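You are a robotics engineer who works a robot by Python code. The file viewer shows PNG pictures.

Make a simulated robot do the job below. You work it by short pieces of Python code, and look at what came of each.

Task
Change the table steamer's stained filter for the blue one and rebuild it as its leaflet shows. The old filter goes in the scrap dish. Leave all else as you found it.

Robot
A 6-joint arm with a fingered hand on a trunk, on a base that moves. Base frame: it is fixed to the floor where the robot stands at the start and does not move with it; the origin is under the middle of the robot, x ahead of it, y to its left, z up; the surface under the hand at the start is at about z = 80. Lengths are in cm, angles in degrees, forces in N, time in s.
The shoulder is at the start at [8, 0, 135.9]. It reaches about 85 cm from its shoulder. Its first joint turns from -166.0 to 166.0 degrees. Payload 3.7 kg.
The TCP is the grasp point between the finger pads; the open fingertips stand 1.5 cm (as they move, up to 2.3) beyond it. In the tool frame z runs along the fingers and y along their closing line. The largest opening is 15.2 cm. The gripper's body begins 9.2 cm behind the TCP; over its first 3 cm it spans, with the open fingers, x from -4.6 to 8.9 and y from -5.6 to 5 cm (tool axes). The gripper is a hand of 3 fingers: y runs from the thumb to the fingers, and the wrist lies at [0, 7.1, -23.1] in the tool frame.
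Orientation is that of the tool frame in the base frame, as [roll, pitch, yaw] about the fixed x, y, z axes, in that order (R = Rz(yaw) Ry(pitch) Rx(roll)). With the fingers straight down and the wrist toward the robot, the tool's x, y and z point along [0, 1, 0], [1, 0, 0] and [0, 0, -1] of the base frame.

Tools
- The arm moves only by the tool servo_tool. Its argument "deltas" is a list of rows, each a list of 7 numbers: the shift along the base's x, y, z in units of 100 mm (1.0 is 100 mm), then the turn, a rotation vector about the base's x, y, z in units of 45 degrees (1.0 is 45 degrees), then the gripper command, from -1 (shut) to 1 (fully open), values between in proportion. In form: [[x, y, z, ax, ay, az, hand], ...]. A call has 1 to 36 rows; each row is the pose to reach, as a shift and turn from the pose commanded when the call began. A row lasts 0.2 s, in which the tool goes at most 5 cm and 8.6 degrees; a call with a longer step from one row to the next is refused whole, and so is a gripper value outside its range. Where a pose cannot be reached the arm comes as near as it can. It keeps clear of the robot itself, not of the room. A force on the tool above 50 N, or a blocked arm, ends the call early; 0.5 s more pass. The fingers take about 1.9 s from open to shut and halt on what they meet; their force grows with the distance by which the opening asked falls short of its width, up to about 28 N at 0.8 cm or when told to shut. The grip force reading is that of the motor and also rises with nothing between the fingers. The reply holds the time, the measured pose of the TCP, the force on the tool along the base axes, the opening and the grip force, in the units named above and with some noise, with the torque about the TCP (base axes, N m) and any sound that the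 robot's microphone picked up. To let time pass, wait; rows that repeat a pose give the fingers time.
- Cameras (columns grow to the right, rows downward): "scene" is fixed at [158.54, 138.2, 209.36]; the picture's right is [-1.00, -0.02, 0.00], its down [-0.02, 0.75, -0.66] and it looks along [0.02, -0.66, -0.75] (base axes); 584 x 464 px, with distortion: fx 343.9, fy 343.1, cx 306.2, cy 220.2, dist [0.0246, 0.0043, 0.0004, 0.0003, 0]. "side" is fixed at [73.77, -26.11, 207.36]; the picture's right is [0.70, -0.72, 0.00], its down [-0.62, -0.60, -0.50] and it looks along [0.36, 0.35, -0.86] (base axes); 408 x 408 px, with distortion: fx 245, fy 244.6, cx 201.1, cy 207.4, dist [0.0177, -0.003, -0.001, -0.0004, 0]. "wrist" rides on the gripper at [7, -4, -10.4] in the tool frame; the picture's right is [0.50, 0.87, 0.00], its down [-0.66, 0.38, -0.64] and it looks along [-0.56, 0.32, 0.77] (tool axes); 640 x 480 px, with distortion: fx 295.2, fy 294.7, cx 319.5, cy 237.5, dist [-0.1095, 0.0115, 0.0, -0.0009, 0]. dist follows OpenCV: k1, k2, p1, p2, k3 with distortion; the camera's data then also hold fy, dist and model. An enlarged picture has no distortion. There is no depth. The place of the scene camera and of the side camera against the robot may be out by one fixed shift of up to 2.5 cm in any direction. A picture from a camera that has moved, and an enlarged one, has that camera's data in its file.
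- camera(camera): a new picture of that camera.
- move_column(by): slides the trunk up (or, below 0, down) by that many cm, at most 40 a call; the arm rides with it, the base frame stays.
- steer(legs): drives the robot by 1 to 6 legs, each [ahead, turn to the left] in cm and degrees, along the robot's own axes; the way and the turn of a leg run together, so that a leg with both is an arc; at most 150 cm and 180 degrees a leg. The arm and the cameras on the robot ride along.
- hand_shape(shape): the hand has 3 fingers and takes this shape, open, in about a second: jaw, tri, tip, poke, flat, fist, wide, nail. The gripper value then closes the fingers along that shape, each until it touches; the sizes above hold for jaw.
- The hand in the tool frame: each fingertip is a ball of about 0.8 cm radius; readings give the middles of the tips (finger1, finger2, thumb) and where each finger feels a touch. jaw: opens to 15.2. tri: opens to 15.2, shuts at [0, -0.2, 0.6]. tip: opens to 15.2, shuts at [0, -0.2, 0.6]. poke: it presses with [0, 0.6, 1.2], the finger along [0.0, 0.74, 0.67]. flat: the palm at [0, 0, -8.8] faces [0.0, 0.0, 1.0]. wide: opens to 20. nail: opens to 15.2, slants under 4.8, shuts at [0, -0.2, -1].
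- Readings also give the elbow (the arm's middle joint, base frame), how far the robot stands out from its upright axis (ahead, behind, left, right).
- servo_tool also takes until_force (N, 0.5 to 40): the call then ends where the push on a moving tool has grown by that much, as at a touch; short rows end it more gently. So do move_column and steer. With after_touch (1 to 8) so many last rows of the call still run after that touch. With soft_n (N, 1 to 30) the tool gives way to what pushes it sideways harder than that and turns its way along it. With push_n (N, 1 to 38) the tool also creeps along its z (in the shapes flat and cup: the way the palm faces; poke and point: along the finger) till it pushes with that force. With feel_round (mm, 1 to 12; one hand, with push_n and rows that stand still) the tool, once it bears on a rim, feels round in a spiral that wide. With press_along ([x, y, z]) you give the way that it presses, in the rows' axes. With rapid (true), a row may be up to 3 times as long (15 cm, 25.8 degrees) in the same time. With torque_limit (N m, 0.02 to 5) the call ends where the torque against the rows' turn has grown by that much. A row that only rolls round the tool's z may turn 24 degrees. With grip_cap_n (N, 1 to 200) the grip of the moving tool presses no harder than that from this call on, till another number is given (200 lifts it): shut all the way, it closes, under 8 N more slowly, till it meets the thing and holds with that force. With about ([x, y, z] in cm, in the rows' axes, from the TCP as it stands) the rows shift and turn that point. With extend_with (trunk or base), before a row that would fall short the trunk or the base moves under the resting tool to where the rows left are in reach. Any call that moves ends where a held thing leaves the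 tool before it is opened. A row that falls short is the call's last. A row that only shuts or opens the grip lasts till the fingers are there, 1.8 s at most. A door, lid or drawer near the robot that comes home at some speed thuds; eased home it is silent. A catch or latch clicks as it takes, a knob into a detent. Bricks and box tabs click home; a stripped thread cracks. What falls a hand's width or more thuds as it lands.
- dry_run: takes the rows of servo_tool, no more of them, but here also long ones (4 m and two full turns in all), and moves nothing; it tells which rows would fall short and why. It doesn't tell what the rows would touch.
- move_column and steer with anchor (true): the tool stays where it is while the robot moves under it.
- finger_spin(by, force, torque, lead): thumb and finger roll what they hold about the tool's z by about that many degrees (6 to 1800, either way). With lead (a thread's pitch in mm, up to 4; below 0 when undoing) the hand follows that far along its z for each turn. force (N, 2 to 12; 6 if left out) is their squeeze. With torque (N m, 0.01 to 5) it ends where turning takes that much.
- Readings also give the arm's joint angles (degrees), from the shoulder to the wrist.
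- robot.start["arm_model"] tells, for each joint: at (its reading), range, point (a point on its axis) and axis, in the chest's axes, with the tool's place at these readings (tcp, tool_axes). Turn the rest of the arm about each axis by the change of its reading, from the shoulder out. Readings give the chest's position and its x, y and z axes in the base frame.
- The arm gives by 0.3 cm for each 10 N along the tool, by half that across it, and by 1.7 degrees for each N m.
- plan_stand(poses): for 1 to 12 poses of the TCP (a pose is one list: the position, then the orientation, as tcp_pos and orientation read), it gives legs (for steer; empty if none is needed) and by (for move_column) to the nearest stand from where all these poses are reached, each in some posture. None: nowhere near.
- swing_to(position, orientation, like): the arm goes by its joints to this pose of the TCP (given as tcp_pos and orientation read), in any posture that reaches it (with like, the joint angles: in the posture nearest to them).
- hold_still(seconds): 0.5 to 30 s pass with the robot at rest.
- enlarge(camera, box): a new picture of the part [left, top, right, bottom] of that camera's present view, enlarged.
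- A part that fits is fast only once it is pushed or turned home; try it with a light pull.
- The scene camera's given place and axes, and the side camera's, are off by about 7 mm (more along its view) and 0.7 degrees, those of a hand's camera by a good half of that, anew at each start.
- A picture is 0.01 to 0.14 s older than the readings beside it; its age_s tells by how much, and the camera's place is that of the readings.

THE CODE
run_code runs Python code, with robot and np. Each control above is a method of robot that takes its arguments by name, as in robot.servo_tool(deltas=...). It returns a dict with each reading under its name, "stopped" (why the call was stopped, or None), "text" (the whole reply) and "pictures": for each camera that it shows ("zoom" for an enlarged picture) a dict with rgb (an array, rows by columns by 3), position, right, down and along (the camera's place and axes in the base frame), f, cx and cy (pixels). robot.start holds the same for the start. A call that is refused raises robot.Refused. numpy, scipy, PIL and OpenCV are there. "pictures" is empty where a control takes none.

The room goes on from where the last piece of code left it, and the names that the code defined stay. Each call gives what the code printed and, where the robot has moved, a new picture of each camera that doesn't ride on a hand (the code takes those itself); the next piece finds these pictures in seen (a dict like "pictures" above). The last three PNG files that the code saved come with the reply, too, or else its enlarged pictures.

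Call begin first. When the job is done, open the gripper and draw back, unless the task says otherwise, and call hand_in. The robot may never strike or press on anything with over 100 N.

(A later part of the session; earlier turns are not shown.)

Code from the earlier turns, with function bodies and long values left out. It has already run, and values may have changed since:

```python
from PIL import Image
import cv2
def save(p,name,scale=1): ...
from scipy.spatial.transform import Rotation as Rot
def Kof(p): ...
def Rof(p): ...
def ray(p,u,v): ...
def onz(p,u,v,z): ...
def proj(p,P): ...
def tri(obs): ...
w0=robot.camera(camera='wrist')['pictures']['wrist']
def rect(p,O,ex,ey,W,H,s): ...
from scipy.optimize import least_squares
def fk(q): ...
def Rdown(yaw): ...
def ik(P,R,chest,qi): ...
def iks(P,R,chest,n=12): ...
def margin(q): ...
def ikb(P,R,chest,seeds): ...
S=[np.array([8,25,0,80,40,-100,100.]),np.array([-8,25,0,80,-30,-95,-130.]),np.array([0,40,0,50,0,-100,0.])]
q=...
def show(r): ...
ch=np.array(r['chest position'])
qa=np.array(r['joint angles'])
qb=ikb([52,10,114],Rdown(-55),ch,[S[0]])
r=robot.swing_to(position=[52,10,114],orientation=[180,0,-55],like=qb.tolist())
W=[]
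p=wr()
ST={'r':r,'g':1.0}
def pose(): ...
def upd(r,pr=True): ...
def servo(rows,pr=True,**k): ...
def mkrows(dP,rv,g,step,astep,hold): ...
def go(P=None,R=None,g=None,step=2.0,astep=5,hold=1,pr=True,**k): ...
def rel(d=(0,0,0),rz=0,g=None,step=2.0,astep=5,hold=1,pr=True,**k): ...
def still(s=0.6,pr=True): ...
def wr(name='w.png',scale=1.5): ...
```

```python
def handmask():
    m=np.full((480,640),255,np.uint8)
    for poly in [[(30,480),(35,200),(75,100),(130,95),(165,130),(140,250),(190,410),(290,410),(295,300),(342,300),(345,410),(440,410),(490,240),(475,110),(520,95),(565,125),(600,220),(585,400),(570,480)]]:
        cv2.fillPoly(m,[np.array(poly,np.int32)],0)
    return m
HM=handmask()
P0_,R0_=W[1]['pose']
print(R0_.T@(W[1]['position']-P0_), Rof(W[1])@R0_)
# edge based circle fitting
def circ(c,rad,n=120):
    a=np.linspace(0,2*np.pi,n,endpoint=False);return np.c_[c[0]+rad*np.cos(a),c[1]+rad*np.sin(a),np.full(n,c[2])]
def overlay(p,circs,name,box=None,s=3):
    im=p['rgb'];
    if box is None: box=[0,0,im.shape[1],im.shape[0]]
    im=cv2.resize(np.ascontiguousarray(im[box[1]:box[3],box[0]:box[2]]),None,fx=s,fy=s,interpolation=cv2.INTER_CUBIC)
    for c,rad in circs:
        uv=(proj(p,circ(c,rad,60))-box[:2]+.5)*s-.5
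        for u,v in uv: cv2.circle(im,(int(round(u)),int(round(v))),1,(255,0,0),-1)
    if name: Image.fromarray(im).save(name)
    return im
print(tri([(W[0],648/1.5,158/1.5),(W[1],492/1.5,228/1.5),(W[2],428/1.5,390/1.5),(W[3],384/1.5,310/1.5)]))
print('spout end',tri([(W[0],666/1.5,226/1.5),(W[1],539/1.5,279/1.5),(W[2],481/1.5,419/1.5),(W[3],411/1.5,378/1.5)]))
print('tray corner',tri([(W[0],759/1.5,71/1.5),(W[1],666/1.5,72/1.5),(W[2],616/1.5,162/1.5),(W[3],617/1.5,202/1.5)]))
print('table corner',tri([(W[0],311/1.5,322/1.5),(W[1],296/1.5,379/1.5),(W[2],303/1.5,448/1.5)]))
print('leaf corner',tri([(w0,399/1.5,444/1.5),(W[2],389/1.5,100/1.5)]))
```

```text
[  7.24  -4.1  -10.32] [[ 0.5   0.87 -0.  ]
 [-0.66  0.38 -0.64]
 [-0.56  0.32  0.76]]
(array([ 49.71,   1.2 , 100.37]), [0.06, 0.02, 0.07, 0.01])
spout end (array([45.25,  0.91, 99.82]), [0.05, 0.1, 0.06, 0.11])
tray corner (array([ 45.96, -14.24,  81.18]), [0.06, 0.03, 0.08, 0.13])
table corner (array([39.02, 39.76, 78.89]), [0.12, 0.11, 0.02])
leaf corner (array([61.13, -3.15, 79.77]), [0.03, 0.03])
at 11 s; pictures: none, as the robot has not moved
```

```python
sift=cv2.SIFT_create(nfeatures=3000,contrastThreshold=0.015)
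def feats(p):
    if 'kp' not in p:
        g=cv2.cvtColor(p['rgb'],cv2.COLOR_RGB2GRAY)
        k,d=sift.detectAndCompute(g,HM);p['kp']=np.array([x.pt for x in k]);p['de']=d
        K,dd=Kof(p);p['un']=cv2.undistortPointsIter(p['kp'][:,None].astype(float),K,dd,None,None,(3,50,1e-9))[:,0]
bf=cv2.BFMatcher()
def epi(oa,Ra,ob,Rb,ua,ub):
    a=np.c_[ua,np.ones(len(ua))]@Ra;b=np.c_[ub,np.ones(len(ub))]@Rb
    a/=np.linalg.norm(a,axis=1)[:,None];b/=np.linalg.norm(b,axis=1)[:,None]
    t=ob-oa;t=t/np.linalg.norm(t)
    na=np.cross(t,a);nb=np.cross(t,b)
    return 295*np.sum(na*b,1)/np.sqrt(np.sum(na**2,1)+np.sum(nb**2,1))
def matches(Ws):
    M=[]
    for p in Ws: feats(p)
    for i in range(len(Ws)):
        for j in range(i+1,len(Ws)):
            m=[a for a,b in bf.knnMatch(Ws[i]['de'],Ws[j]['de'],k=2) if a.distance<0.72*b.distance]
            if len(m)<8 or np.linalg.norm(Ws[i]['position']-Ws[j]['position'])<1: continue
            ua=Ws[i]['un'][[a.queryIdx for a in m]];ub=Ws[j]['un'][[a.trainIdx for a in m]]
            e=epi(Ws[i]['position'],Rof(Ws[i]),Ws[j]['position'],Rof(Ws[j]),ua,ub);ok=np.abs(e)<4
            M.append((i,j,ua[ok],ub[ok]));print(i,j,len(m),ok.sum(),np.median(np.abs(e)).round(2),end=' ; ')
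    return M
M=matches(W)
for p in W:
    P_,R_=p['pose'];print(R_.T@(p['position']-P_))
p=W[1];P_,R_=p['pose']
tips=np.array(ST['r']['fingertips'])
uv=proj(p,P_+tips@R_.T);print(uv*1.5)
im=cv2.resize(p['rgb'],None,fx=2,fy=2,interpolation=cv2.INTER_CUBIC)
for t,(u,v) in zip(tips,uv):
    d=np.linalg.norm(P_+R_@t-p['position']);cv2.circle(im,(int(u*2+.5),int(v*2+.5)),int(2*295*.8/d),(255,0,0),1)
Image.fromarray(im).save('o.png')
```

```text
0 1 132 103 0.46 ; 0 2 71 43 0.79 ; 0 3 49 30 0.63 ; 1 2 117 92 0.37 ; 1 3 85 60 0.58 ; 2 3 40 25 1.49 ; [  7.05  -4.1  -10.24]
[  7.24  -4.1  -10.32]
[  7.23  -4.11 -10.36]
[  7.26  -4.04 -10.27]
[[753.07 208.77]
 [478.52 489.26]
 [199.77 208.15]]
at 11 s; pictures: o.png
```

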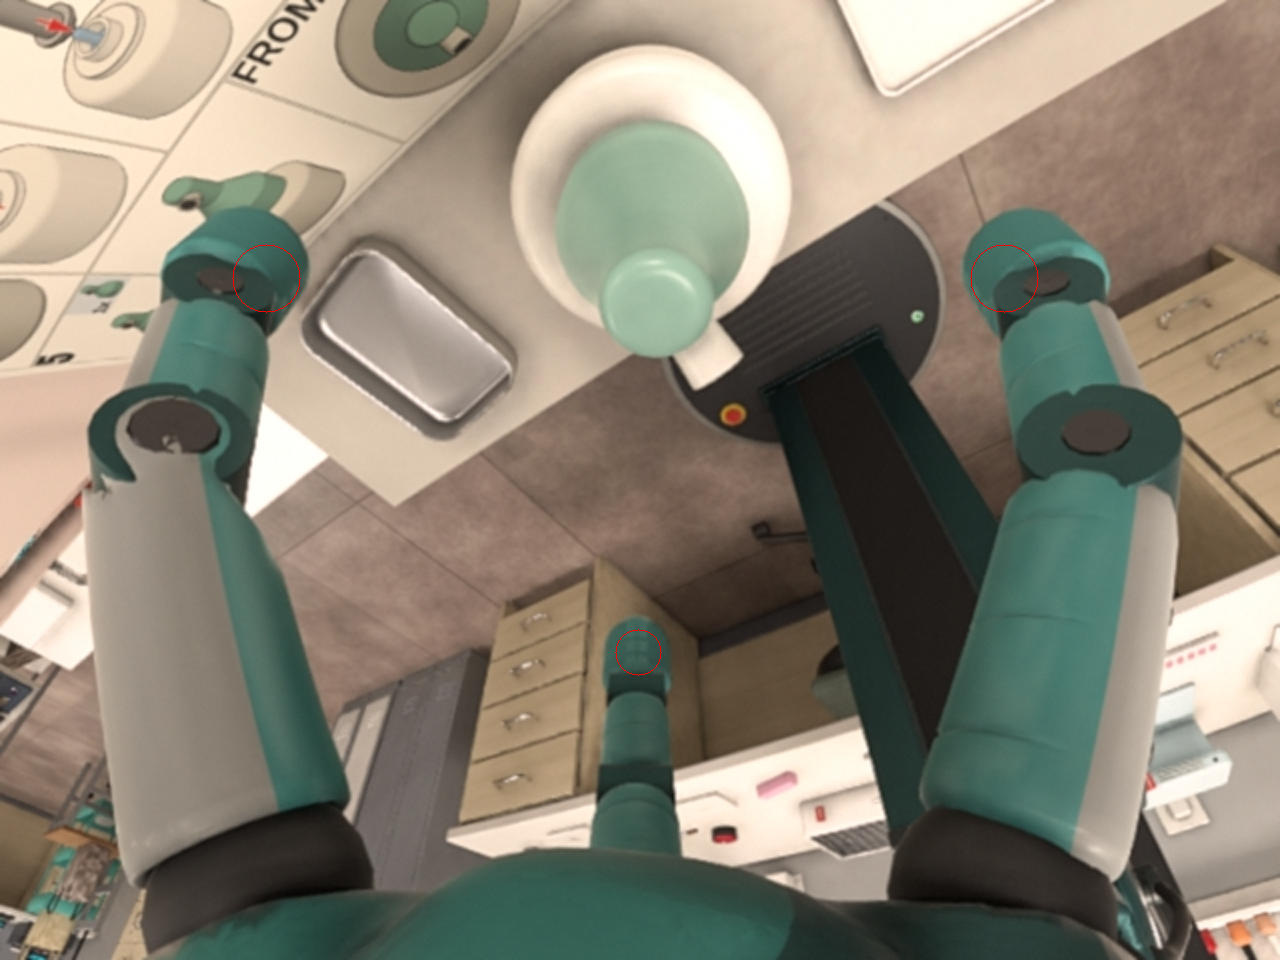

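```python
def revsil(p,cx,cy,prof,angs,cen):
    # radial extent of silhouette from cen along angs
    pts=[]
    for (r1,z1),(r2,z2) in zip(prof[:-1],prof[1:]):
        pts.append(np.r_[proj(p,circ((cx,cy,z1),r1,48)),proj(p,circ((cx,cy,z2),r2,48))])
    return [cv2.convexHull(q.astype(np.float32)) for q in pts]
def sd(hulls,pts):
    return np.array([max(cv2.pointPolygonTest(h,(float(u),float(v)),True) for h in hulls) for u,v in pts])
def greenpts(p,seed):
    im=cv2.resize(p['rgb'],None,fx=3,fy=3,interpolation=cv2.INTER_CUBIC).astype(int)
    m=((im[...,1]-im[...,0])>2).astype(np.uint8)
    m=cv2.morphologyEx(m,cv2.MORPH_OPEN,np.ones((5,5),np.uint8))
    n,lab=cv2.connectedComponents(m);l=lab[int(seed[1]*2),int(seed[0]*2)]
    c=max(cv2.findContours((lab==l).astype(np.uint8),cv2.RETR_EXTERNAL,cv2.CHAIN_APPROX_NONE)[0],key=len)[::12,0]
    return (c+.5)/3-.5
GP=[greenpts(p,s) for p,s in zip(W,[(590,110),(490,140),(440,280),(410,190)])]
def hprof(x): 
    cx,cy,rs,z0,z1,z2,rn,zt=x
    return [(rs,z0),(rs,z1),(rn,z2),(rn,zt-.5),(rn-.15,zt-.15),(rn-.5,zt)]
def f(x): return np.concatenate([sd(revsil(p,x[0],x[1],hprof(x),None,None),g) for p,g in zip(W,GP)])
s=least_squares(f,[49.7,1.2,5,88,91.5,95.5,2.1,100.4],loss='soft_l1',diff_step=None,x_scale=1,jac='3-point',max_nfev=1)
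def lsq(f,x0,h=0.02,it=15,**k):
    def J(x):
        return np.array([(f(x+h*e)-f(x-h*e))/(2*h) for e in np.eye(len(x))]).T
    return least_squares(f,np.array(x0,float),jac=J,loss='soft_l1',max_nfev=it,**k)
s=lsq(f,[49.7,1.2,5,88,91.5,95.5,2.1,100.4]);print(s.x,np.median(np.abs(s.fun)))
x=s.x;cs=[((x[0],x[1],z),r_) for r_,z in hprof(x)]+[((x[0],x[1],80),8.3),((x[0],x[1],86.5),8.3)]
overlay(W[2],cs,'o1.png',[200,70,400,310],4);overlay(W[1],cs,'o2.png',[230,0,430,220],4)
```

```text
[ 49.66   1.29   4.92  88.15  91.55  95.94   2.27 100.8 ] 0.39566646615478274
at 11 s; pictures: o1.png, o2.png
```

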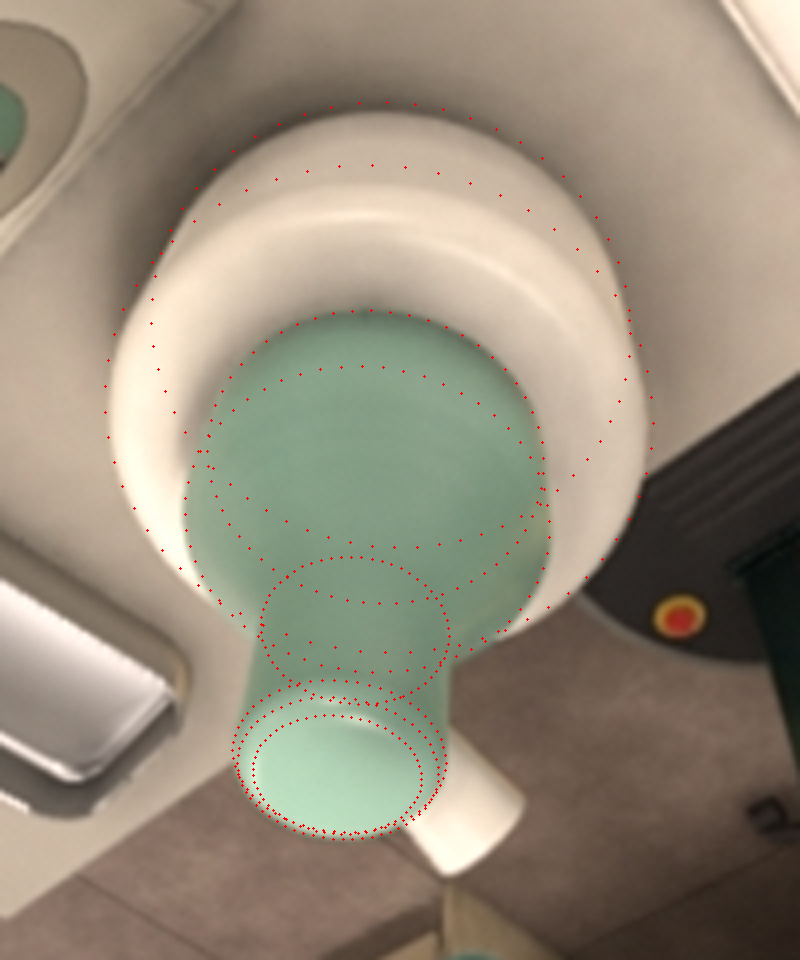

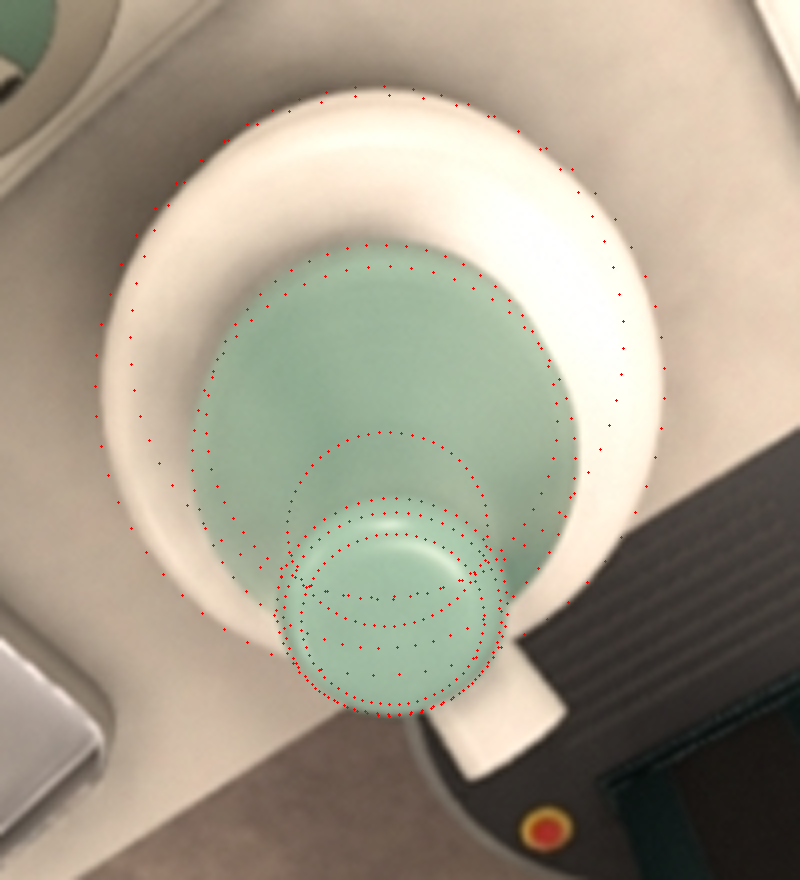

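```python
C=np.array([49.66,1.27])
def ikw(P,yaw,base=(0,0,0),cz=147.4,seeds=None):
    Rb=Rot.from_euler('z',base[2],degrees=True).as_matrix()
    Pl=Rb.T@(np.array(P,float)-[base[0],base[1],0]);R=Rdown(yaw) if np.isscalar(yaw) else yaw
    return ikb(Pl,Rb.T@R,[0,0,cz],seeds or S[:2])
for base in [(0,0,0),(0,0,30),(0,0,45)]:
  for z in [98.5,112]:
    print(base,z,[(yaw,None if (q:=ikw([*C,z],yaw,base)) is None else int(margin(q))) for yaw in [-70,-73,-76,-79,-82,-85]])
for cz in [147,135,125,118]:
  for base in [(0,0,0),(4,0,0),(7,0,0)]:
    print(cz,base,[None if (q:=ikw([76,-14.2,z],-70,base,cz)) is None else int(margin(q)) for z in [86,95,105]])
z=robot.enlarge(camera='side',box=[0,330,160,408]);save(z['pictures']['zoom'],'z1.png',2)
```

```text
(0, 0, 0) 98.5 [(-70, 12), (-73, 9), (-76, 5), (-79, 2), (-82, None), (-85, None)]
(0, 0, 0) 112 [(-70, 5), (-73, 3), (-76, 1), (-79, None), (-82, None), (-85, None)]
(0, 0, 30) 98.5 [(-70, 18), (-73, 15), (-76, 12), (-79, 8), (-82, 5), (-85, 1)]
(0, 0, 30) 112 [(-70, 10), (-73, 7), (-76, 5), (-79, 3), (-82, 1), (-85, None)]
(0, 0, 45) 98.5 [(-70, 20), (-73, 17), (-76, 14), (-79, 11), (-82, 7), (-85, 4)]
(0, 0, 45) 112 [(-70, 12), (-73, 9), (-76, 7), (-79, 5), (-82, 2), (-85, 0)]
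147 (0, 0, 0) [None, None, None]
147 (4, 0, 0) [None, None, None]
147 (7, 0, 0) [None, None, 30]
135 (0, 0, 0) [None, None, None]
135 (4, 0, 0) [None, None, 27]
135 (7, 0, 0) [None, 33, 26]
125 (0, 0, 0) [None, None, None]
125 (4, 0, 0) [None, 27, 25]
125 (7, 0, 0) [32, 26, 21]
118 (0, 0, 0) [None, None, None]
118 (4, 0, 0) [23, 26, 19]
118 (7, 0, 0) [27, 22, 20]
at 11 s; pictures: z1.png
```

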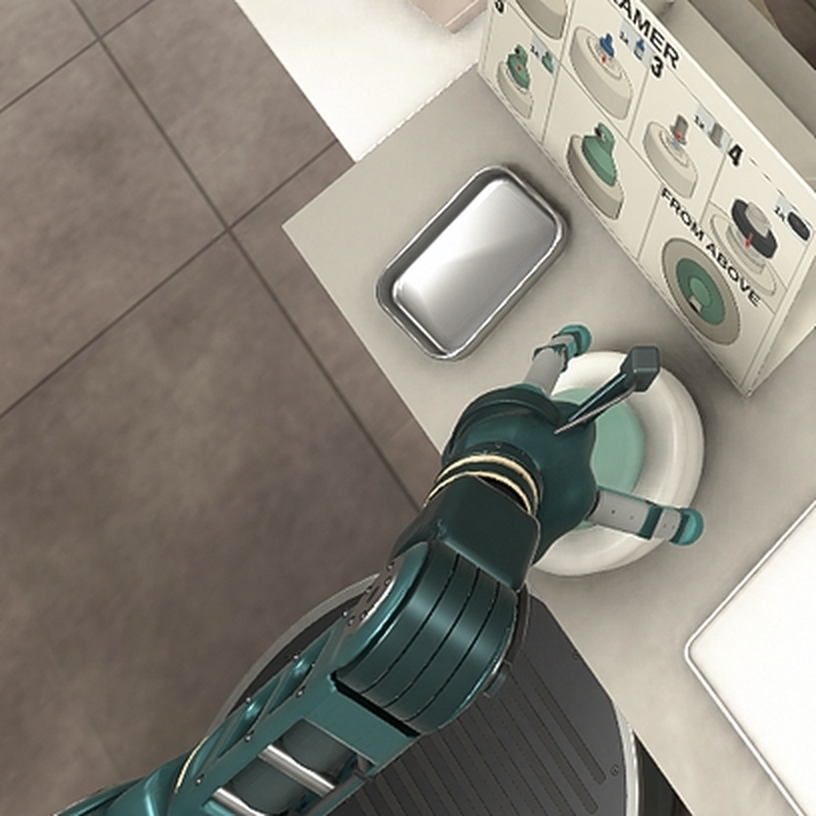

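```python
def G(w): return float(np.clip(w/15.2*2-1,-1,1))
go([*C,107],-76,g=G(8),hold=4)
go([*C,98.8],-76,until_force=5,step=1)
still();print(ST['r']['fingertips']);wr()
```

```text
t 13.5 P [49.73, 1.17, 106.95] O [-179.7, 0.4, -75.8] F [-0.2, -0.3, 0.4] M [-0.01, 0.03, 0.02] w 7.94 gf 0.1 q [1, 16, 0, 115, 10, -91, 169]  
   | mean force: [-0.33, 0.04, -0.22]
   | joints allow a turn about the tool's z of: [0.0, -60.0]
t 17.1 P [49.65, 1.39, 98.78] O [180.0, -0.1, -76.3] F [0.1, -0.2, 0.4] M [0.01, 0.0, 0.0] w 7.94 gf 0.1 q [0, 10, 0, 104, 9, -75, 166]  
   | joints allow a turn about the tool's z of: [0.0, -80.0]
t 17.8 P [49.66, 1.4, 98.82] O [180.0, -0.1, -76.3] F [-0.6, 1.1, 1.0] M [0.0, 0.02, -0.02] w 7.94 gf 0.1 q [0, 10, 0, 104, 9, -75, 166]  
   | mean force: [0.1, 0.15, 0.02]
[[4.13, 2.43, 0.58], [-4.2, 2.43, 0.55], [-0.01, -4.85, 0.59]]
at 18 s; pictures: scene, side, w.png
```

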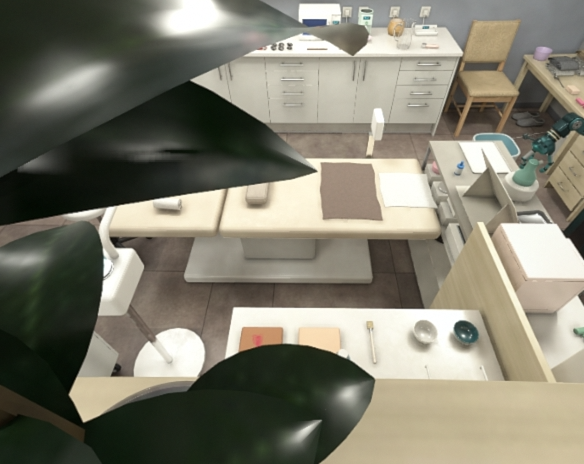

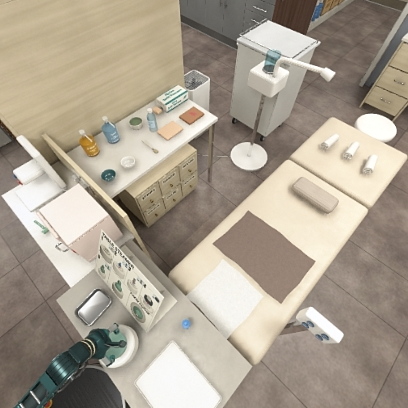

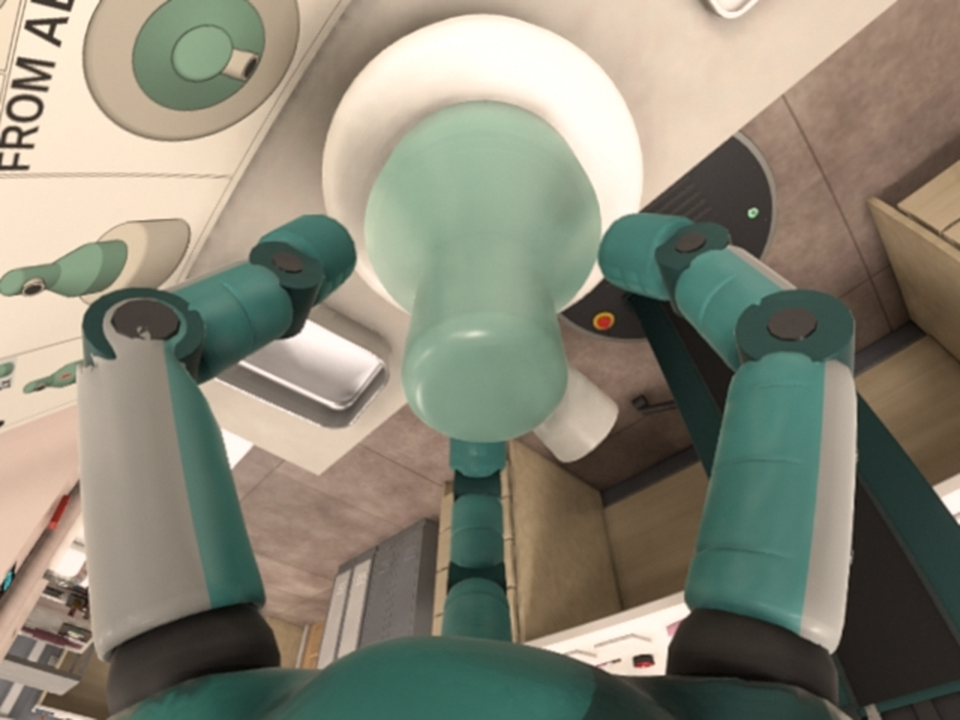

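```python
rel([-0.1,-0.15,0])
rel(g=-1,grip_cap_n=6,hold=2);still();print(ST['r']['text']);wr()
```

```text
t 18.2 P [49.54, 1.2, 98.84] O [-179.9, -0.1, -76.3] F [0.0, 0.3, 0.0] M [0.01, -0.02, 0.0] w 7.94 gf 0.1 q [1, 10, 0, 104, 10, -75, 166]  
   | joints allow a turn about the tool's z of: [0.0, -80.0]
t 20.5 P [49.54, 1.22, 98.83] O [-179.9, 0.0, -76.2] F [-0.6, -0.2, -0.1] M [0.02, -0.04, 0.0] w 3.79 gf 3.9 q [1, 10, 0, 104, 10, -75, 166]  
   | mean force: [0.02, 0.28, -0.01]
   | touch: [[1.77, 1.11, 0.58], [-2.22, 1.24, 0.7], [0.12, -2.15, 0.63]]
   | joints allow a turn about the tool's z of: [0.0, -80.0]
t 21.1 P [49.54, 1.22, 98.82] O [-180.0, 0.0, -76.2] F [0.9, 0.5, 0.1] M [0.05, -0.03, 0.02] w 3.88 gf 4.4 q [1, 10, 0, 104, 10, -75, 166]  
   | mean force: [-0.05, 0.76, 0.08]
   | touch: [[1.84, 1.05, 0.63], [-2.17, 1.25, 0.66], [0.11, -2.09, 0.6]]
clock: 21.1
tcp_pos: [49.54, 1.22, 98.82]
orientation: [-180.0, 0.0, -76.2]
wrist_force: [0.9, 0.5, 0.1]
mean force: [-0.05, 0.76, 0.08]
wrist_torque: [0.05, -0.03, 0.02]
grip_width: 3.88
grasp_force: 4.4
shape: jaw
fingertips: [[2.37, 1.42, 0.57], [-2.66, 1.56, 0.71], [0.01, -2.77, 0.56]]
touch: [[1.84, 1.05, 0.63], [-2.17, 1.25, 0.66], [0.11, -2.09, 0.6]]
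joint angles: [0.8, 9.9, 0.0, 103.8, 9.7, -74.8, 166.2]
elbow: [17.13, -0.24, 114.64]
trunk travel left (down, up): [-83.5, 0.5]
robot x, y, heading: [0.13, -0.04, -0.0]
stands out: [57.5, 26.8, 30.4, 30.4]
chest position: [0.07, 0.04, 147.45]
chest axes: [[1.0, 0.0, 0.0], [0.0, 1.0, -0.0002], [0.0, 0.0002, 1.0]]
at 21 s; pictures: scene, side, w.png
```

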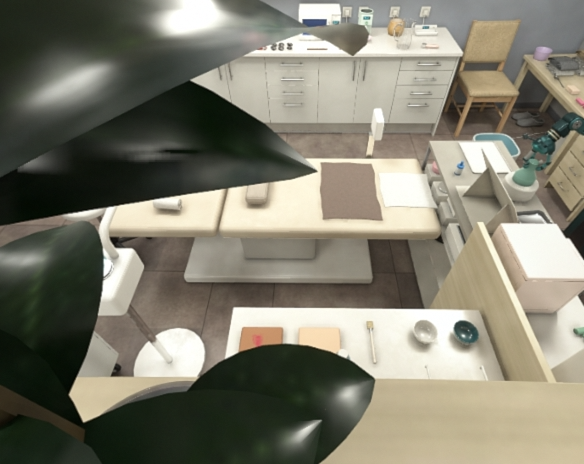

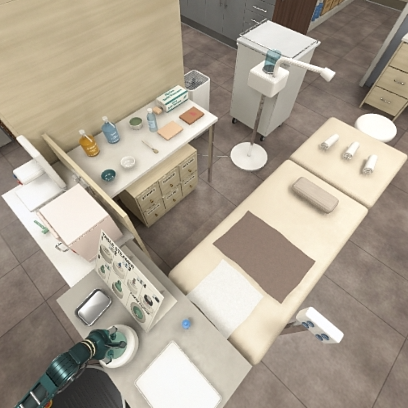

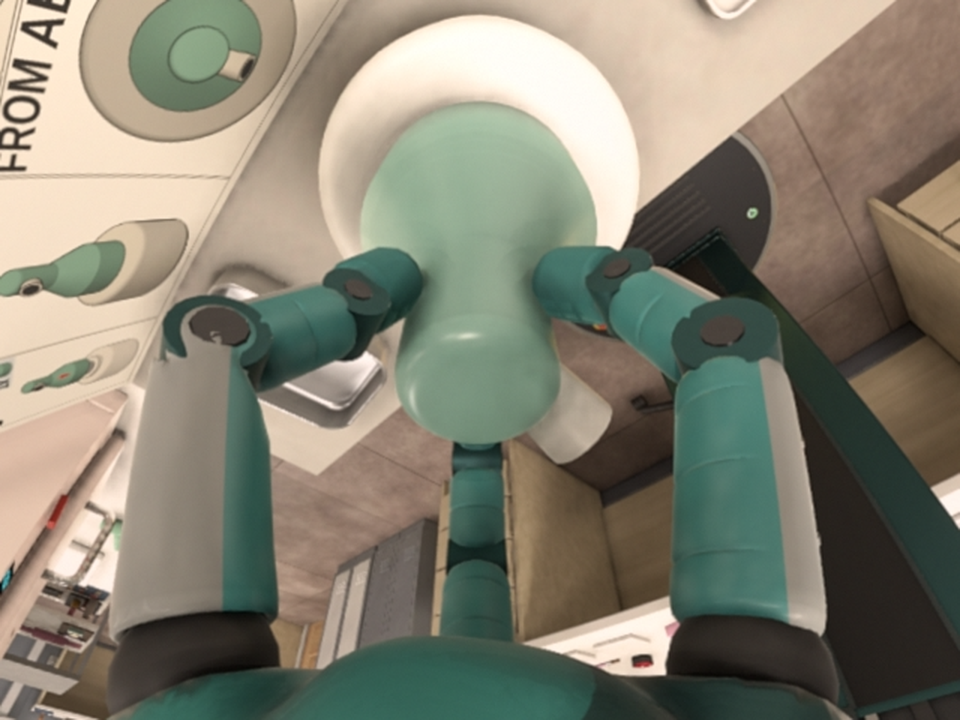

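```python
def tipc(r=None):
    r=r or ST['r'];t=np.array(r['fingertips'])[:,:2]
    A=2*(t[1:]-t[0]);b=np.sum(t[1:]**2,1)-np.sum(t[0]**2);c=np.linalg.solve(A,b)
    P,R=pose();return c,round(float(np.linalg.norm(t[0]-c)),2),P+R@np.r_[c,0]
def tipavg(n=4):
    o=[]
    for i in range(n):
        still(.5,pr=False);c,rad,Pw=tipc();o.append(np.r_[c,rad,Pw,ST['r']['mean force']])
    o=np.mean(o,0);print('tipc tool',o[:2],'rad',o[2].round(2),'world',o[3:6],'F',o[6:]);return o
o=tipavg()
rel(g=G(5.5),hold=2,pr=False)
P,R=pose();rel([o[3]-P[0],o[4]-P[1],0],pr=False)
rel(g=-1,grip_cap_n=6,hold=1,pr=False);rel(g=-1,grip_cap_n=18,hold=2);o=tipavg()
HOOD0=pose()
rel([0,0,1.0],step=0.2,until_force=8);still()
```

```text
tipc tool [-0.18  0.1 ] rad 2.88 world [49.4   1.37 98.82] F [-0.06  1.16 -0.06]
t 27.9 P [49.5, 1.34, 98.71] O [179.9, -0.1, -76.2] F [1.3, -0.1, -0.2] M [-0.03, -0.02, 0.05] w 4.18 gf 18.0 q [0, 10, 0, 104, 10, -75, 166]  
   | mean force: [-0.32, -0.36, 0.05]
   | touch: [[1.82, 1.21, 0.54], [-2.04, 1.11, 0.6], [0.11, -2.13, 0.52]]
   | joints allow a turn about the tool's z of: [0.0, -80.0]
tipc tool [-0.04  0.14] rad 2.77 world [49.37  1.35 98.72] F [-1.02  0.06  0.03]
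t 32.1 P [49.46, 1.23, 99.84] O [-180.0, 0.1, -76.3] F [-0.4, -0.6, -0.7] M [0.0, 0.01, -0.01] w 4.19 gf 17.8 q [0, 10, 0, 106, 9, -77, 167]  
   | touch: [[1.96, 1.21, 0.6], [-2.06, 1.06, 0.65], [0.11, -2.16, 0.53]]
   | joints allow a turn about the tool's z of: [0.0, -80.0]
   | heard: pop
t 32.7 P [49.45, 1.23, 99.81] O [179.9, 0.1, -76.3] F [0.2, -0.1, -0.5] M [0.05, -0.01, -0.03] w 4.19 gf 17.9 q [0, 10, 0, 106, 9, -77, 167]  
   | mean force: [0.07, -0.13, -0.56]
   | touch: [[1.95, 1.21, 0.61], [-1.99, 1.11, 0.6], [0.1, -2.2, 0.51]]
at 33 s; pictures: scene, side
```

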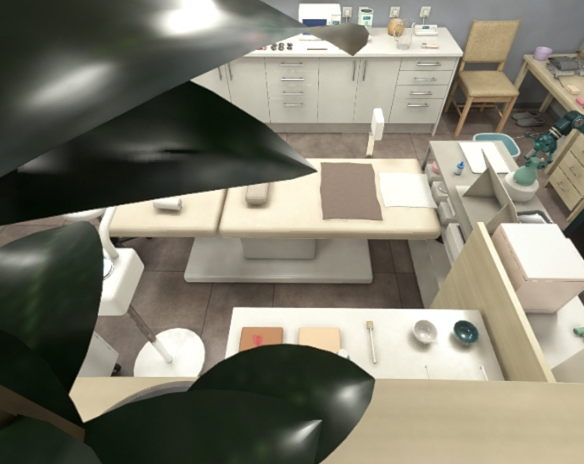

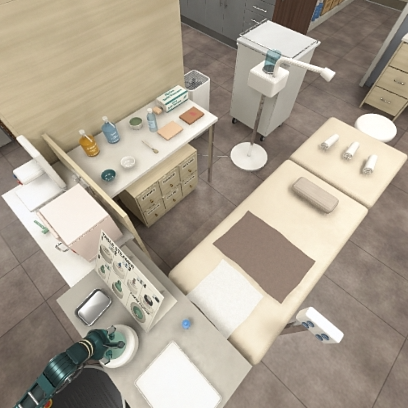

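```python
C=np.array([49.39,1.36])
rel([0,0,6],step=1,until_force=4)
rel([0,0,5],rz=5,step=1,until_force=4)
wr()
z=robot.enlarge(camera='scene',box=[480,130,570,210]);save(z['pictures']['zoom'],'z1.png',1.5)
```

```text
t 35.8 P [49.42, 1.39, 105.81] O [-180.0, 0.1, -76.3] F [0.4, -0.1, -0.8] M [0.01, 0.02, 0.01] w 4.19 gf 18.3 q [1, 14, 0, 114, 9, -89, 169]  
   | touch: [[1.86, 1.17, 0.6], [-2.03, 1.17, 0.65], [0.08, -2.24, 0.52]]
   | joints allow a turn about the tool's z of: [0.0, -70.0]
t 38.5 P [49.32, 1.33, 110.74] O [-179.8, -0.2, -71.0] F [0.4, 0.5, -0.1] M [-0.01, -0.02, 0.01] w 4.2 gf 18.0 q [2, 19, 0, 119, 13, -100, 166]  
   | touch: [[1.92, 1.2, 0.61], [-2.02, 1.06, 0.71], [0.06, -2.21, 0.52]]
   | joints allow a turn about the tool's z of: [0.0, -50.0]
at 38 s; pictures: scene, side, w.png, z1.png
```

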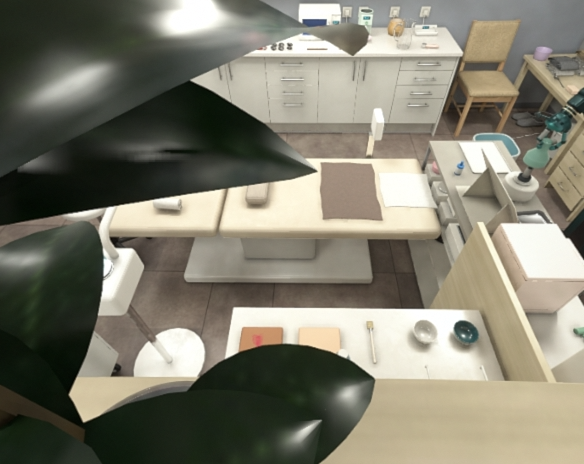

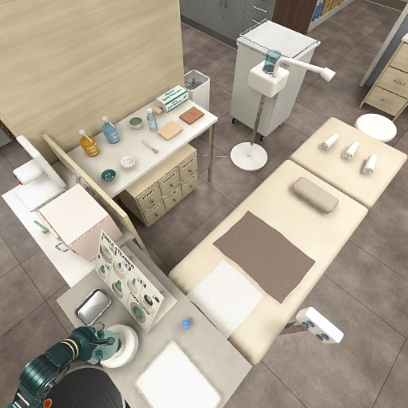

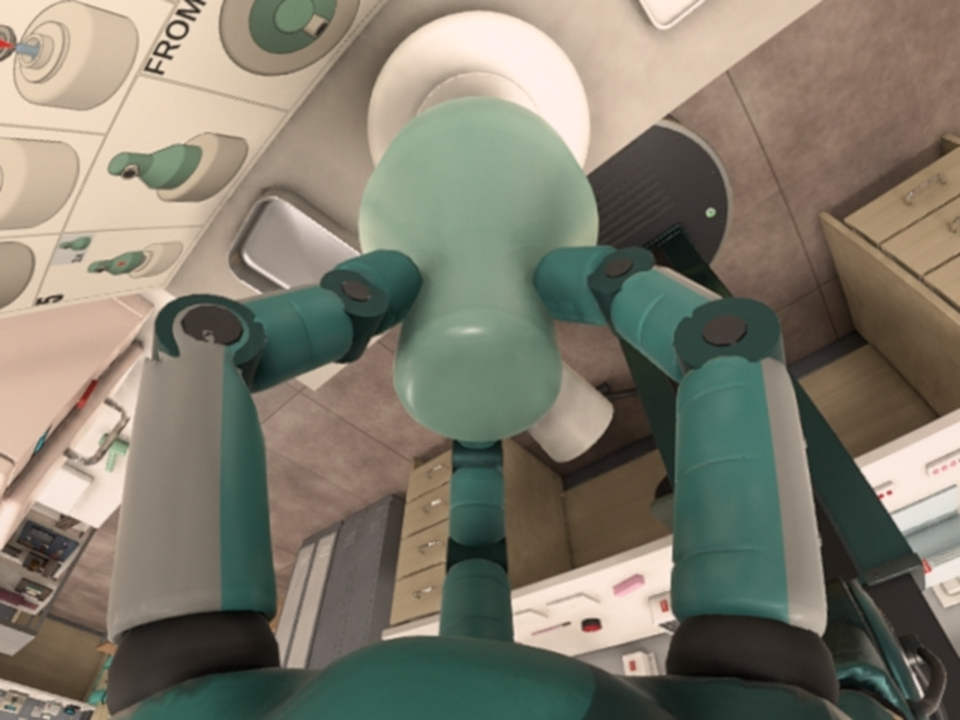

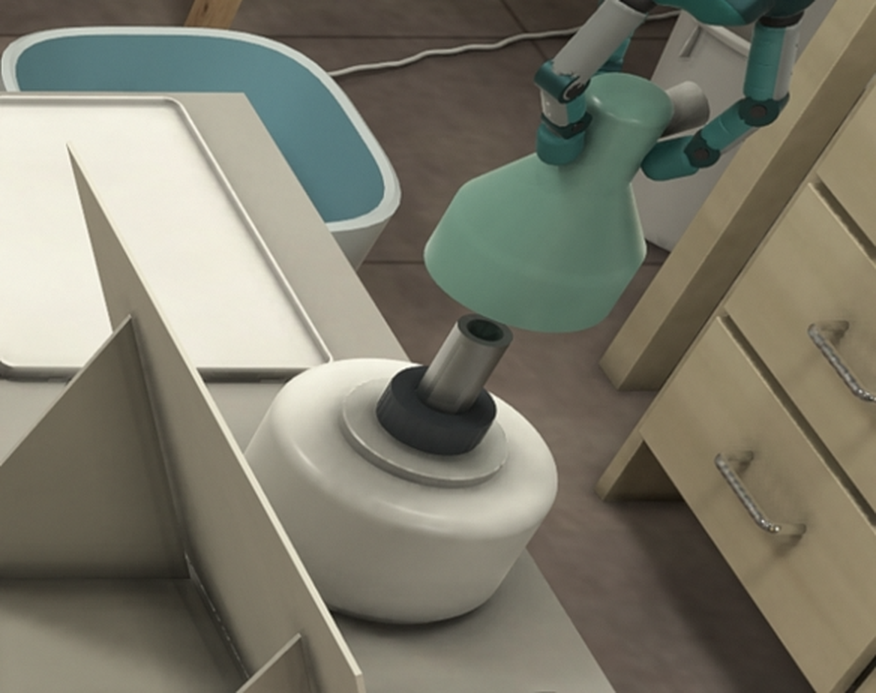

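```python
for P_,yw,cz in [([52.5,-36,110],-95,147.4),([52.5,-36,91],-95,147.4),([52.5,-36,91],-95,139),([52,-20,83],-80,139),([60,-26,86],-80,139),([60,-26,86],-80,132)]:
    print(P_,yw,cz,ikw(P_,yw,cz=cz))
go([51,-16,111],-78)
go([52.5,-36,106],-95)
upd(robot.move_column(by=-8))
wr()
```

```text
[52.5, -36, 110] -95 147.4 [ 43.34  44.12   0.    70.5   23.75 -82.   145.28]
[52.5, -36, 91] -95 147.4 None
[52.5, -36, 91] -95 139 [ 43.35  41.33   0.    52.75  26.5  -63.36 136.18]
[52, -20, 83] -80 139 [ 29.79  22.77   0.    68.7   27.86 -61.7  133.39]
[60, -26, 86] -80 139 [ 31.13  50.82   0.    21.94  35.72 -46.42 119.85]
[60, -26, 86] -80 132 [ 31.13  44.02   0.    51.78  27.54 -66.16 134.31]
t 41.0 P [51.11, -16.07, 111.0] O [179.8, -0.2, -78.0] F [0.6, 0.5, -0.5] M [-0.02, -0.02, -0.01] w 4.2 gf 17.8 q [26, 27, 0, 106, 23, -99, 153]  
   | touch: [[1.88, 1.17, 0.65], [-2.0, 1.13, 0.68], [0.03, -2.25, 0.47]]
   | joints allow a turn about the tool's z of: [20.0, -40.0]
t 43.9 P [52.38, -36.02, 106.15] O [-179.6, 0.3, -95.2] F [-0.2, 0.1, -1.6] M [-0.06, -0.01, 0.0] w 4.19 gf 18.2 q [44, 42, 0, 66, 25, -76, 143]  
   | touch: [[1.87, 1.09, 0.64], [-1.97, 1.01, 0.51], [-0.01, -2.16, 0.47]]
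   | joints allow a turn about the tool's z of: [20.0, -50.0]
t 45.5 P [52.37, -35.94, 98.04] O [-179.6, 0.3, -95.2] F [-0.4, -0.2, -1.3] M [0.01, 0.01, -0.01] w 4.19 gf 18.2 q [44, 42, 0, 66, 25, -76, 142]  
   | touch: [[1.84, 1.09, 0.64], [-1.93, 1.18, 0.51], [0.0, -2.17, 0.5]]
at 45 s; pictures: scene, side, w.png
```

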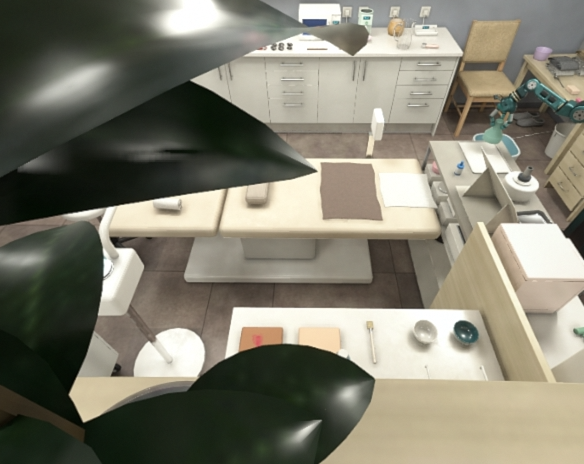

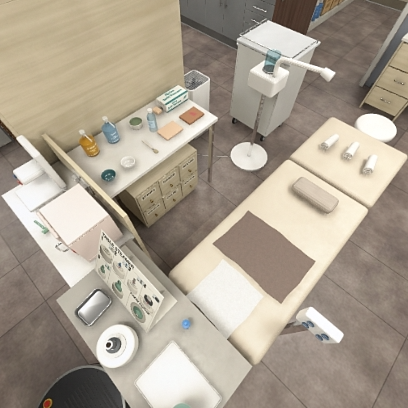

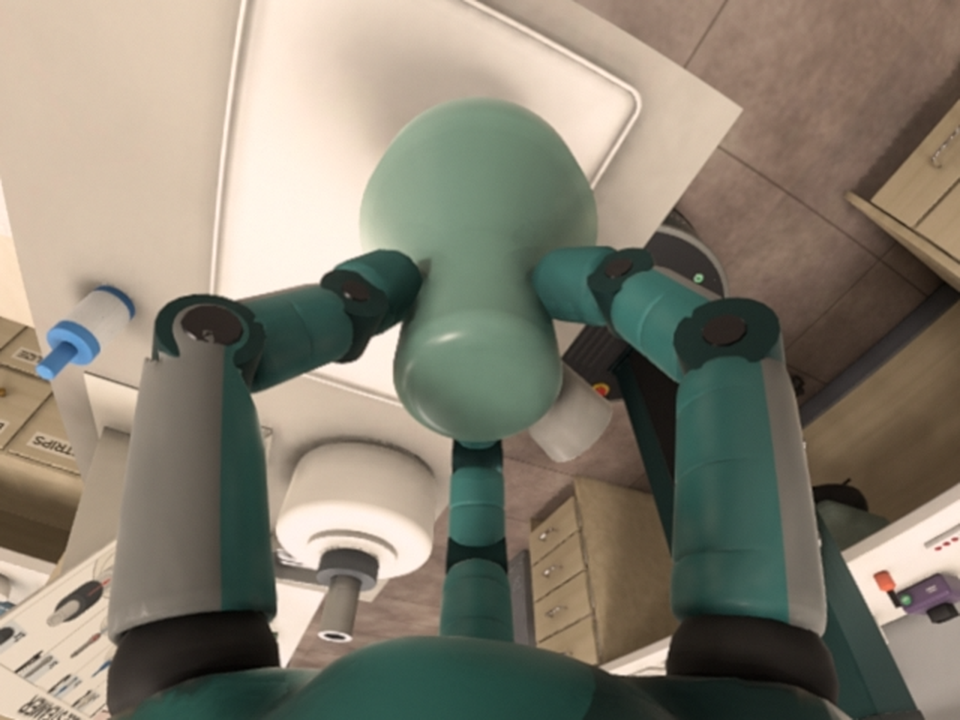

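```python
print(onz(W[-1],640/1.5,97/1.5,81.2))
go([53.5,-35.5,93.5],-95)
go([53.5,-35.5,89.5],-95,step=0.25,until_force=2.5)
still();HOODP=pose()
```

```text
[ 46.3  -43.44  81.2 ]
t 46.8 P [53.51, -35.46, 93.5] O [179.6, -0.1, -95.2] F [0.3, -0.5, 0.3] M [-0.03, -0.01, 0.0] w 4.19 gf 18.3 q [42, 42, 0, 55, 25, -66, 139]  
   | touch: [[1.87, 1.08, 0.67], [-1.99, 1.09, 0.5], [0.01, -2.2, 0.48]]
   | joints allow a turn about the tool's z of: [20.0, -40.0]
t 50.2 P [53.47, -35.58, 90.63] O [179.7, -0.1, -94.7] F [0.2, -0.1, 0.8] M [-0.01, 0.0, -0.02] w 4.2 gf 18.2 q [42, 43, 0, 47, 27, -60, 135] STOP stopped in row 15: the force on the tool changed by as much as was asked; the commanded pose now lies on the row's line, as far along as the tool got
   | touch: [[1.9, 1.06, 0.57], [-2.05, 1.13, 0.53], [0.01, -2.16, 0.46]]
   | joints allow a turn about the tool's z of: [20.0, -30.0]
   | stopped in row 15: the force on the tool changed by as much as was asked; the commanded pose now lies on the row's line, as far along as the tool got
t 50.8 P [53.59, -35.49, 90.6] O [179.7, -0.1, -94.7] F [-0.7, -0.1, 0.5] M [0.0, 0.01, -0.02] w 4.2 gf 18.1 q [42, 43, 0, 47, 27, -60, 135]  
   | mean force: [-0.17, -0.48, 0.52]
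   | touch: [[1.86, 1.08, 0.58], [-2.06, 1.12, 0.57], [0.0, -2.22, 0.48]]
at 51 s; pictures: scene, side
```

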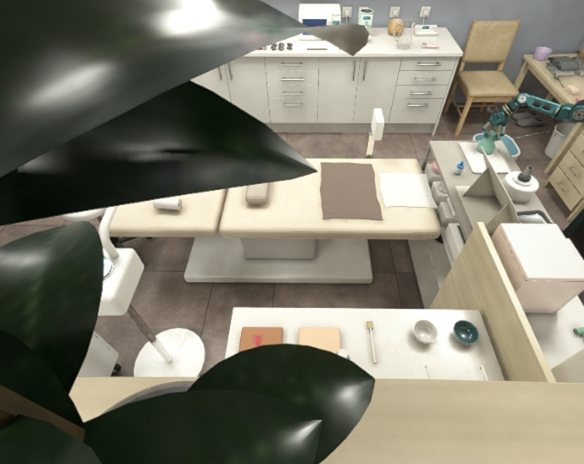

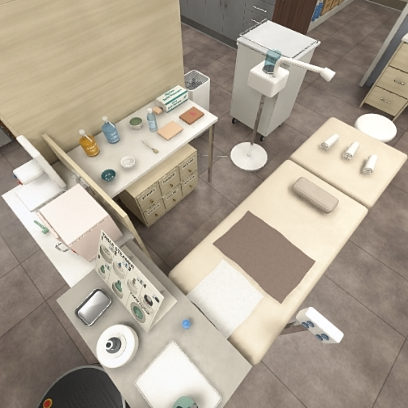

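```python
def upd(r,pr=True):
    ST['r']=r
    if pr:
        print('t',r['clock'],'P',r['tcp_pos'],'O',r['orientation'],'F',r.get('mean force',r['wrist_force']),'M',r['wrist_torque'],'w',r['grip_width'],'gf',r['grasp_force'],'q',[round(a) for a in r['joint angles']])
    known=('clock','tcp_pos','orientation','wrist_force','wrist_torque','grip_width','grasp_force','shape','fingertips','joint angles','elbow','trunk travel','robot x','stands out','chest','mean force','joints allow','touch')
    for l in r['text'].split('\n'):
        if not l.startswith(known): print('   |',l[:230])
    return r
CAMFIX=np.array([-0.23,0.13,0.0])
def wr(name='w.png',scale=1.5):
    p=robot.camera(camera='wrist')['pictures']['wrist'];p['pose']=pose();p['position']=p['position']+p['pose'][1]@CAMFIX;W.append(p)
    if name: save(p,name,scale)
    return p
def wz(box,name='z.png',scale=1.5):
    p=robot.enlarge(camera='wrist',box=box)['pictures']['zoom'];p['pose']=pose();p['position']=p['position']+p['pose'][1]@CAMFIX
    if name: save(p,name,scale)
    return p
rel(g=G(8),hold=2);wHood=wr(None)
rel([0,0,8],step=1.5)
upd(robot.move_column(by=7.5))
go([53,-14,104],-75)
go([52,-5,101],-65,g=1,hold=3);wa=wr('w1.png')
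go([*C,103],-50);wb=wr('w2.png')
```

```text
t 52.5 P [53.6, -35.48, 90.58] O [179.7, -0.1, -94.7] F [0.04, -0.17, 0.3] M [-0.01, 0.03, 0.01] w 7.94 gf 0.0 q [42, 43, 0, 47, 26, -60, 135]
t 54.2 P [53.6, -35.5, 98.67] O [179.7, -0.2, -94.7] F [0.2, -0.5, -0.2] M [0.02, -0.05, 0.03] w 7.94 gf 0.1 q [42, 43, 0, 64, 24, -75, 143]
t 55.7 P [53.51, -35.63, 106.15] O [179.7, -0.1, -94.7] F [-0.7, -0.7, 0.2] M [-0.03, 0.01, 0.0] w 7.94 gf 0.0 q [42, 43, 0, 64, 24, -75, 143]
t 58.4 P [53.04, -13.79, 103.92] O [-179.7, 0.0, -75.3] F [-0.6, -0.2, 0.2] M [0.01, 0.0, -0.01] w 7.94 gf 0.0 q [22, 23, 0, 96, 23, -86, 148]
t 60.1 P [52.05, -5.06, 101.03] O [-179.9, 0.2, -64.8] F [0.31, 0.15, -0.06] M [0.0, 0.02, -0.02] w 15.1 gf 0.1 q [12, 17, 0, 99, 23, -83, 147]
t 61.5 P [49.31, 1.52, 103.06] O [-180.0, -0.3, -50.2] F [0.3, 0.2, 0.0] M [0.02, -0.01, 0.01] w 15.1 gf 0.0 q [5, 15, 0, 108, 27, -92, 144]
at 61 s; pictures: scene, side, w1.png, w2.png
```

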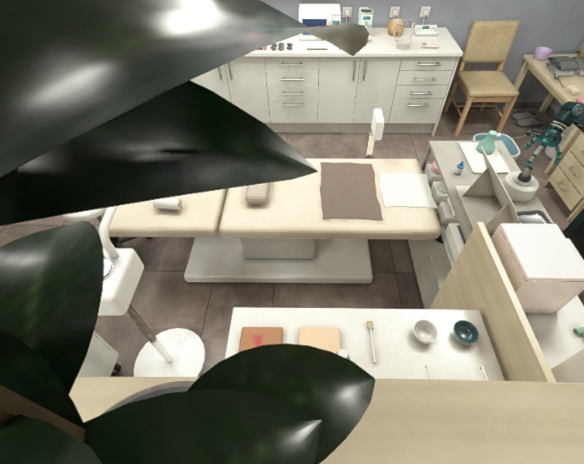

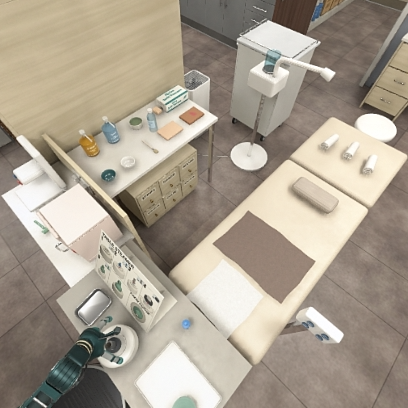

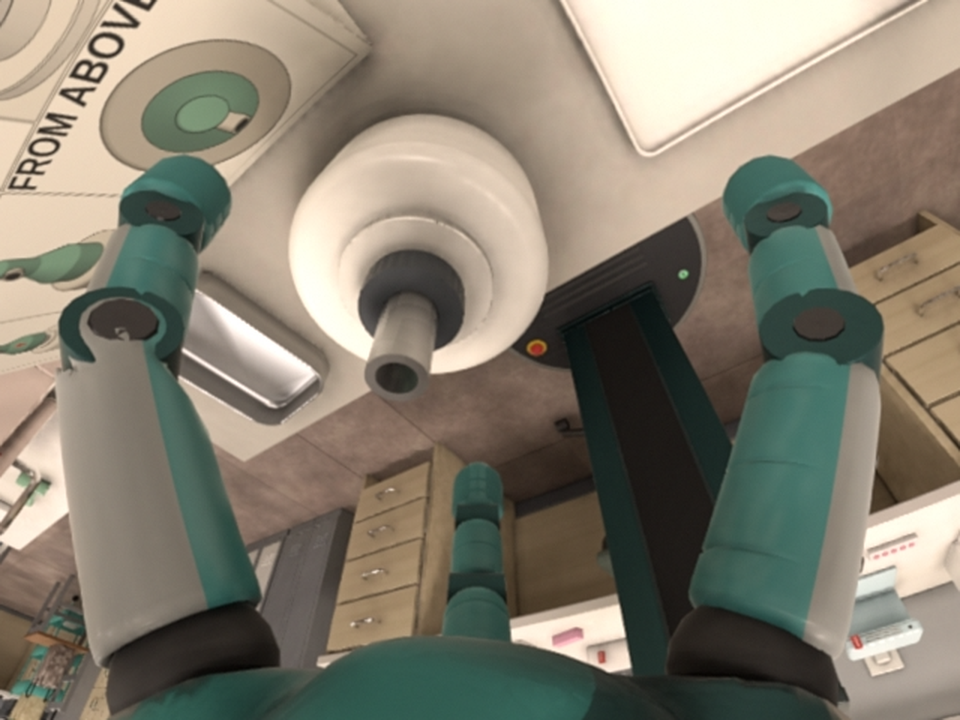

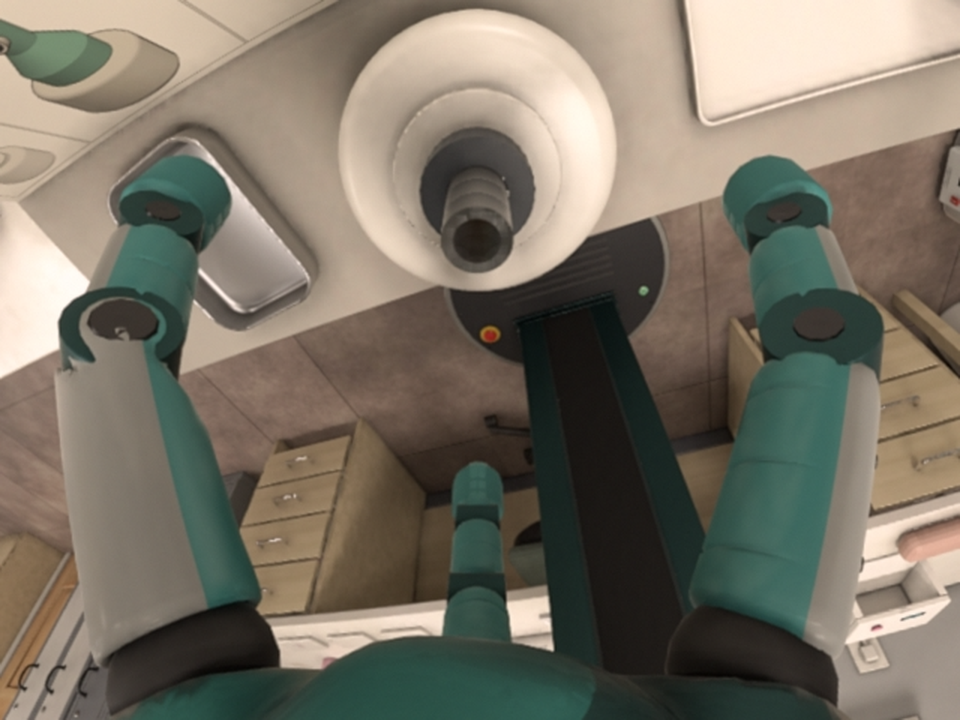

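```python
zb=wz([240,40,400,200],None)
go([52,-5,101],-65);za=wz([200,120,360,280],None)
print(za['rgb'].shape)
print('tube top',tri([(wa,397/1.5,377/1.5),(wb,477/1.5,241/1.5)]))
cs=[((*C,96.3),1.4),((*C,96.3),.85),((*C,91.2),1.4),((*C,91.2),2.8),((*C,89.2),2.8),((*C,88.9),4.5)]
overlay(za,cs,'o1.png',s=2);overlay(zb,cs,'o2.png',s=2)
```

```text
t 62.8 P [52.16, -5.08, 100.82] O [179.7, 0.4, -64.5] F [0.2, -0.1, -0.3] M [0.05, -0.01, 0.02] w 15.1 gf 0.1 q [12, 18, 0, 98, 23, -84, 147]
(480, 640, 3)
tube top (array([49.36,  1.45, 96.49]), [0.04, 0.04])
at 63 s; pictures: scene, side, o1.png, o2.png
```

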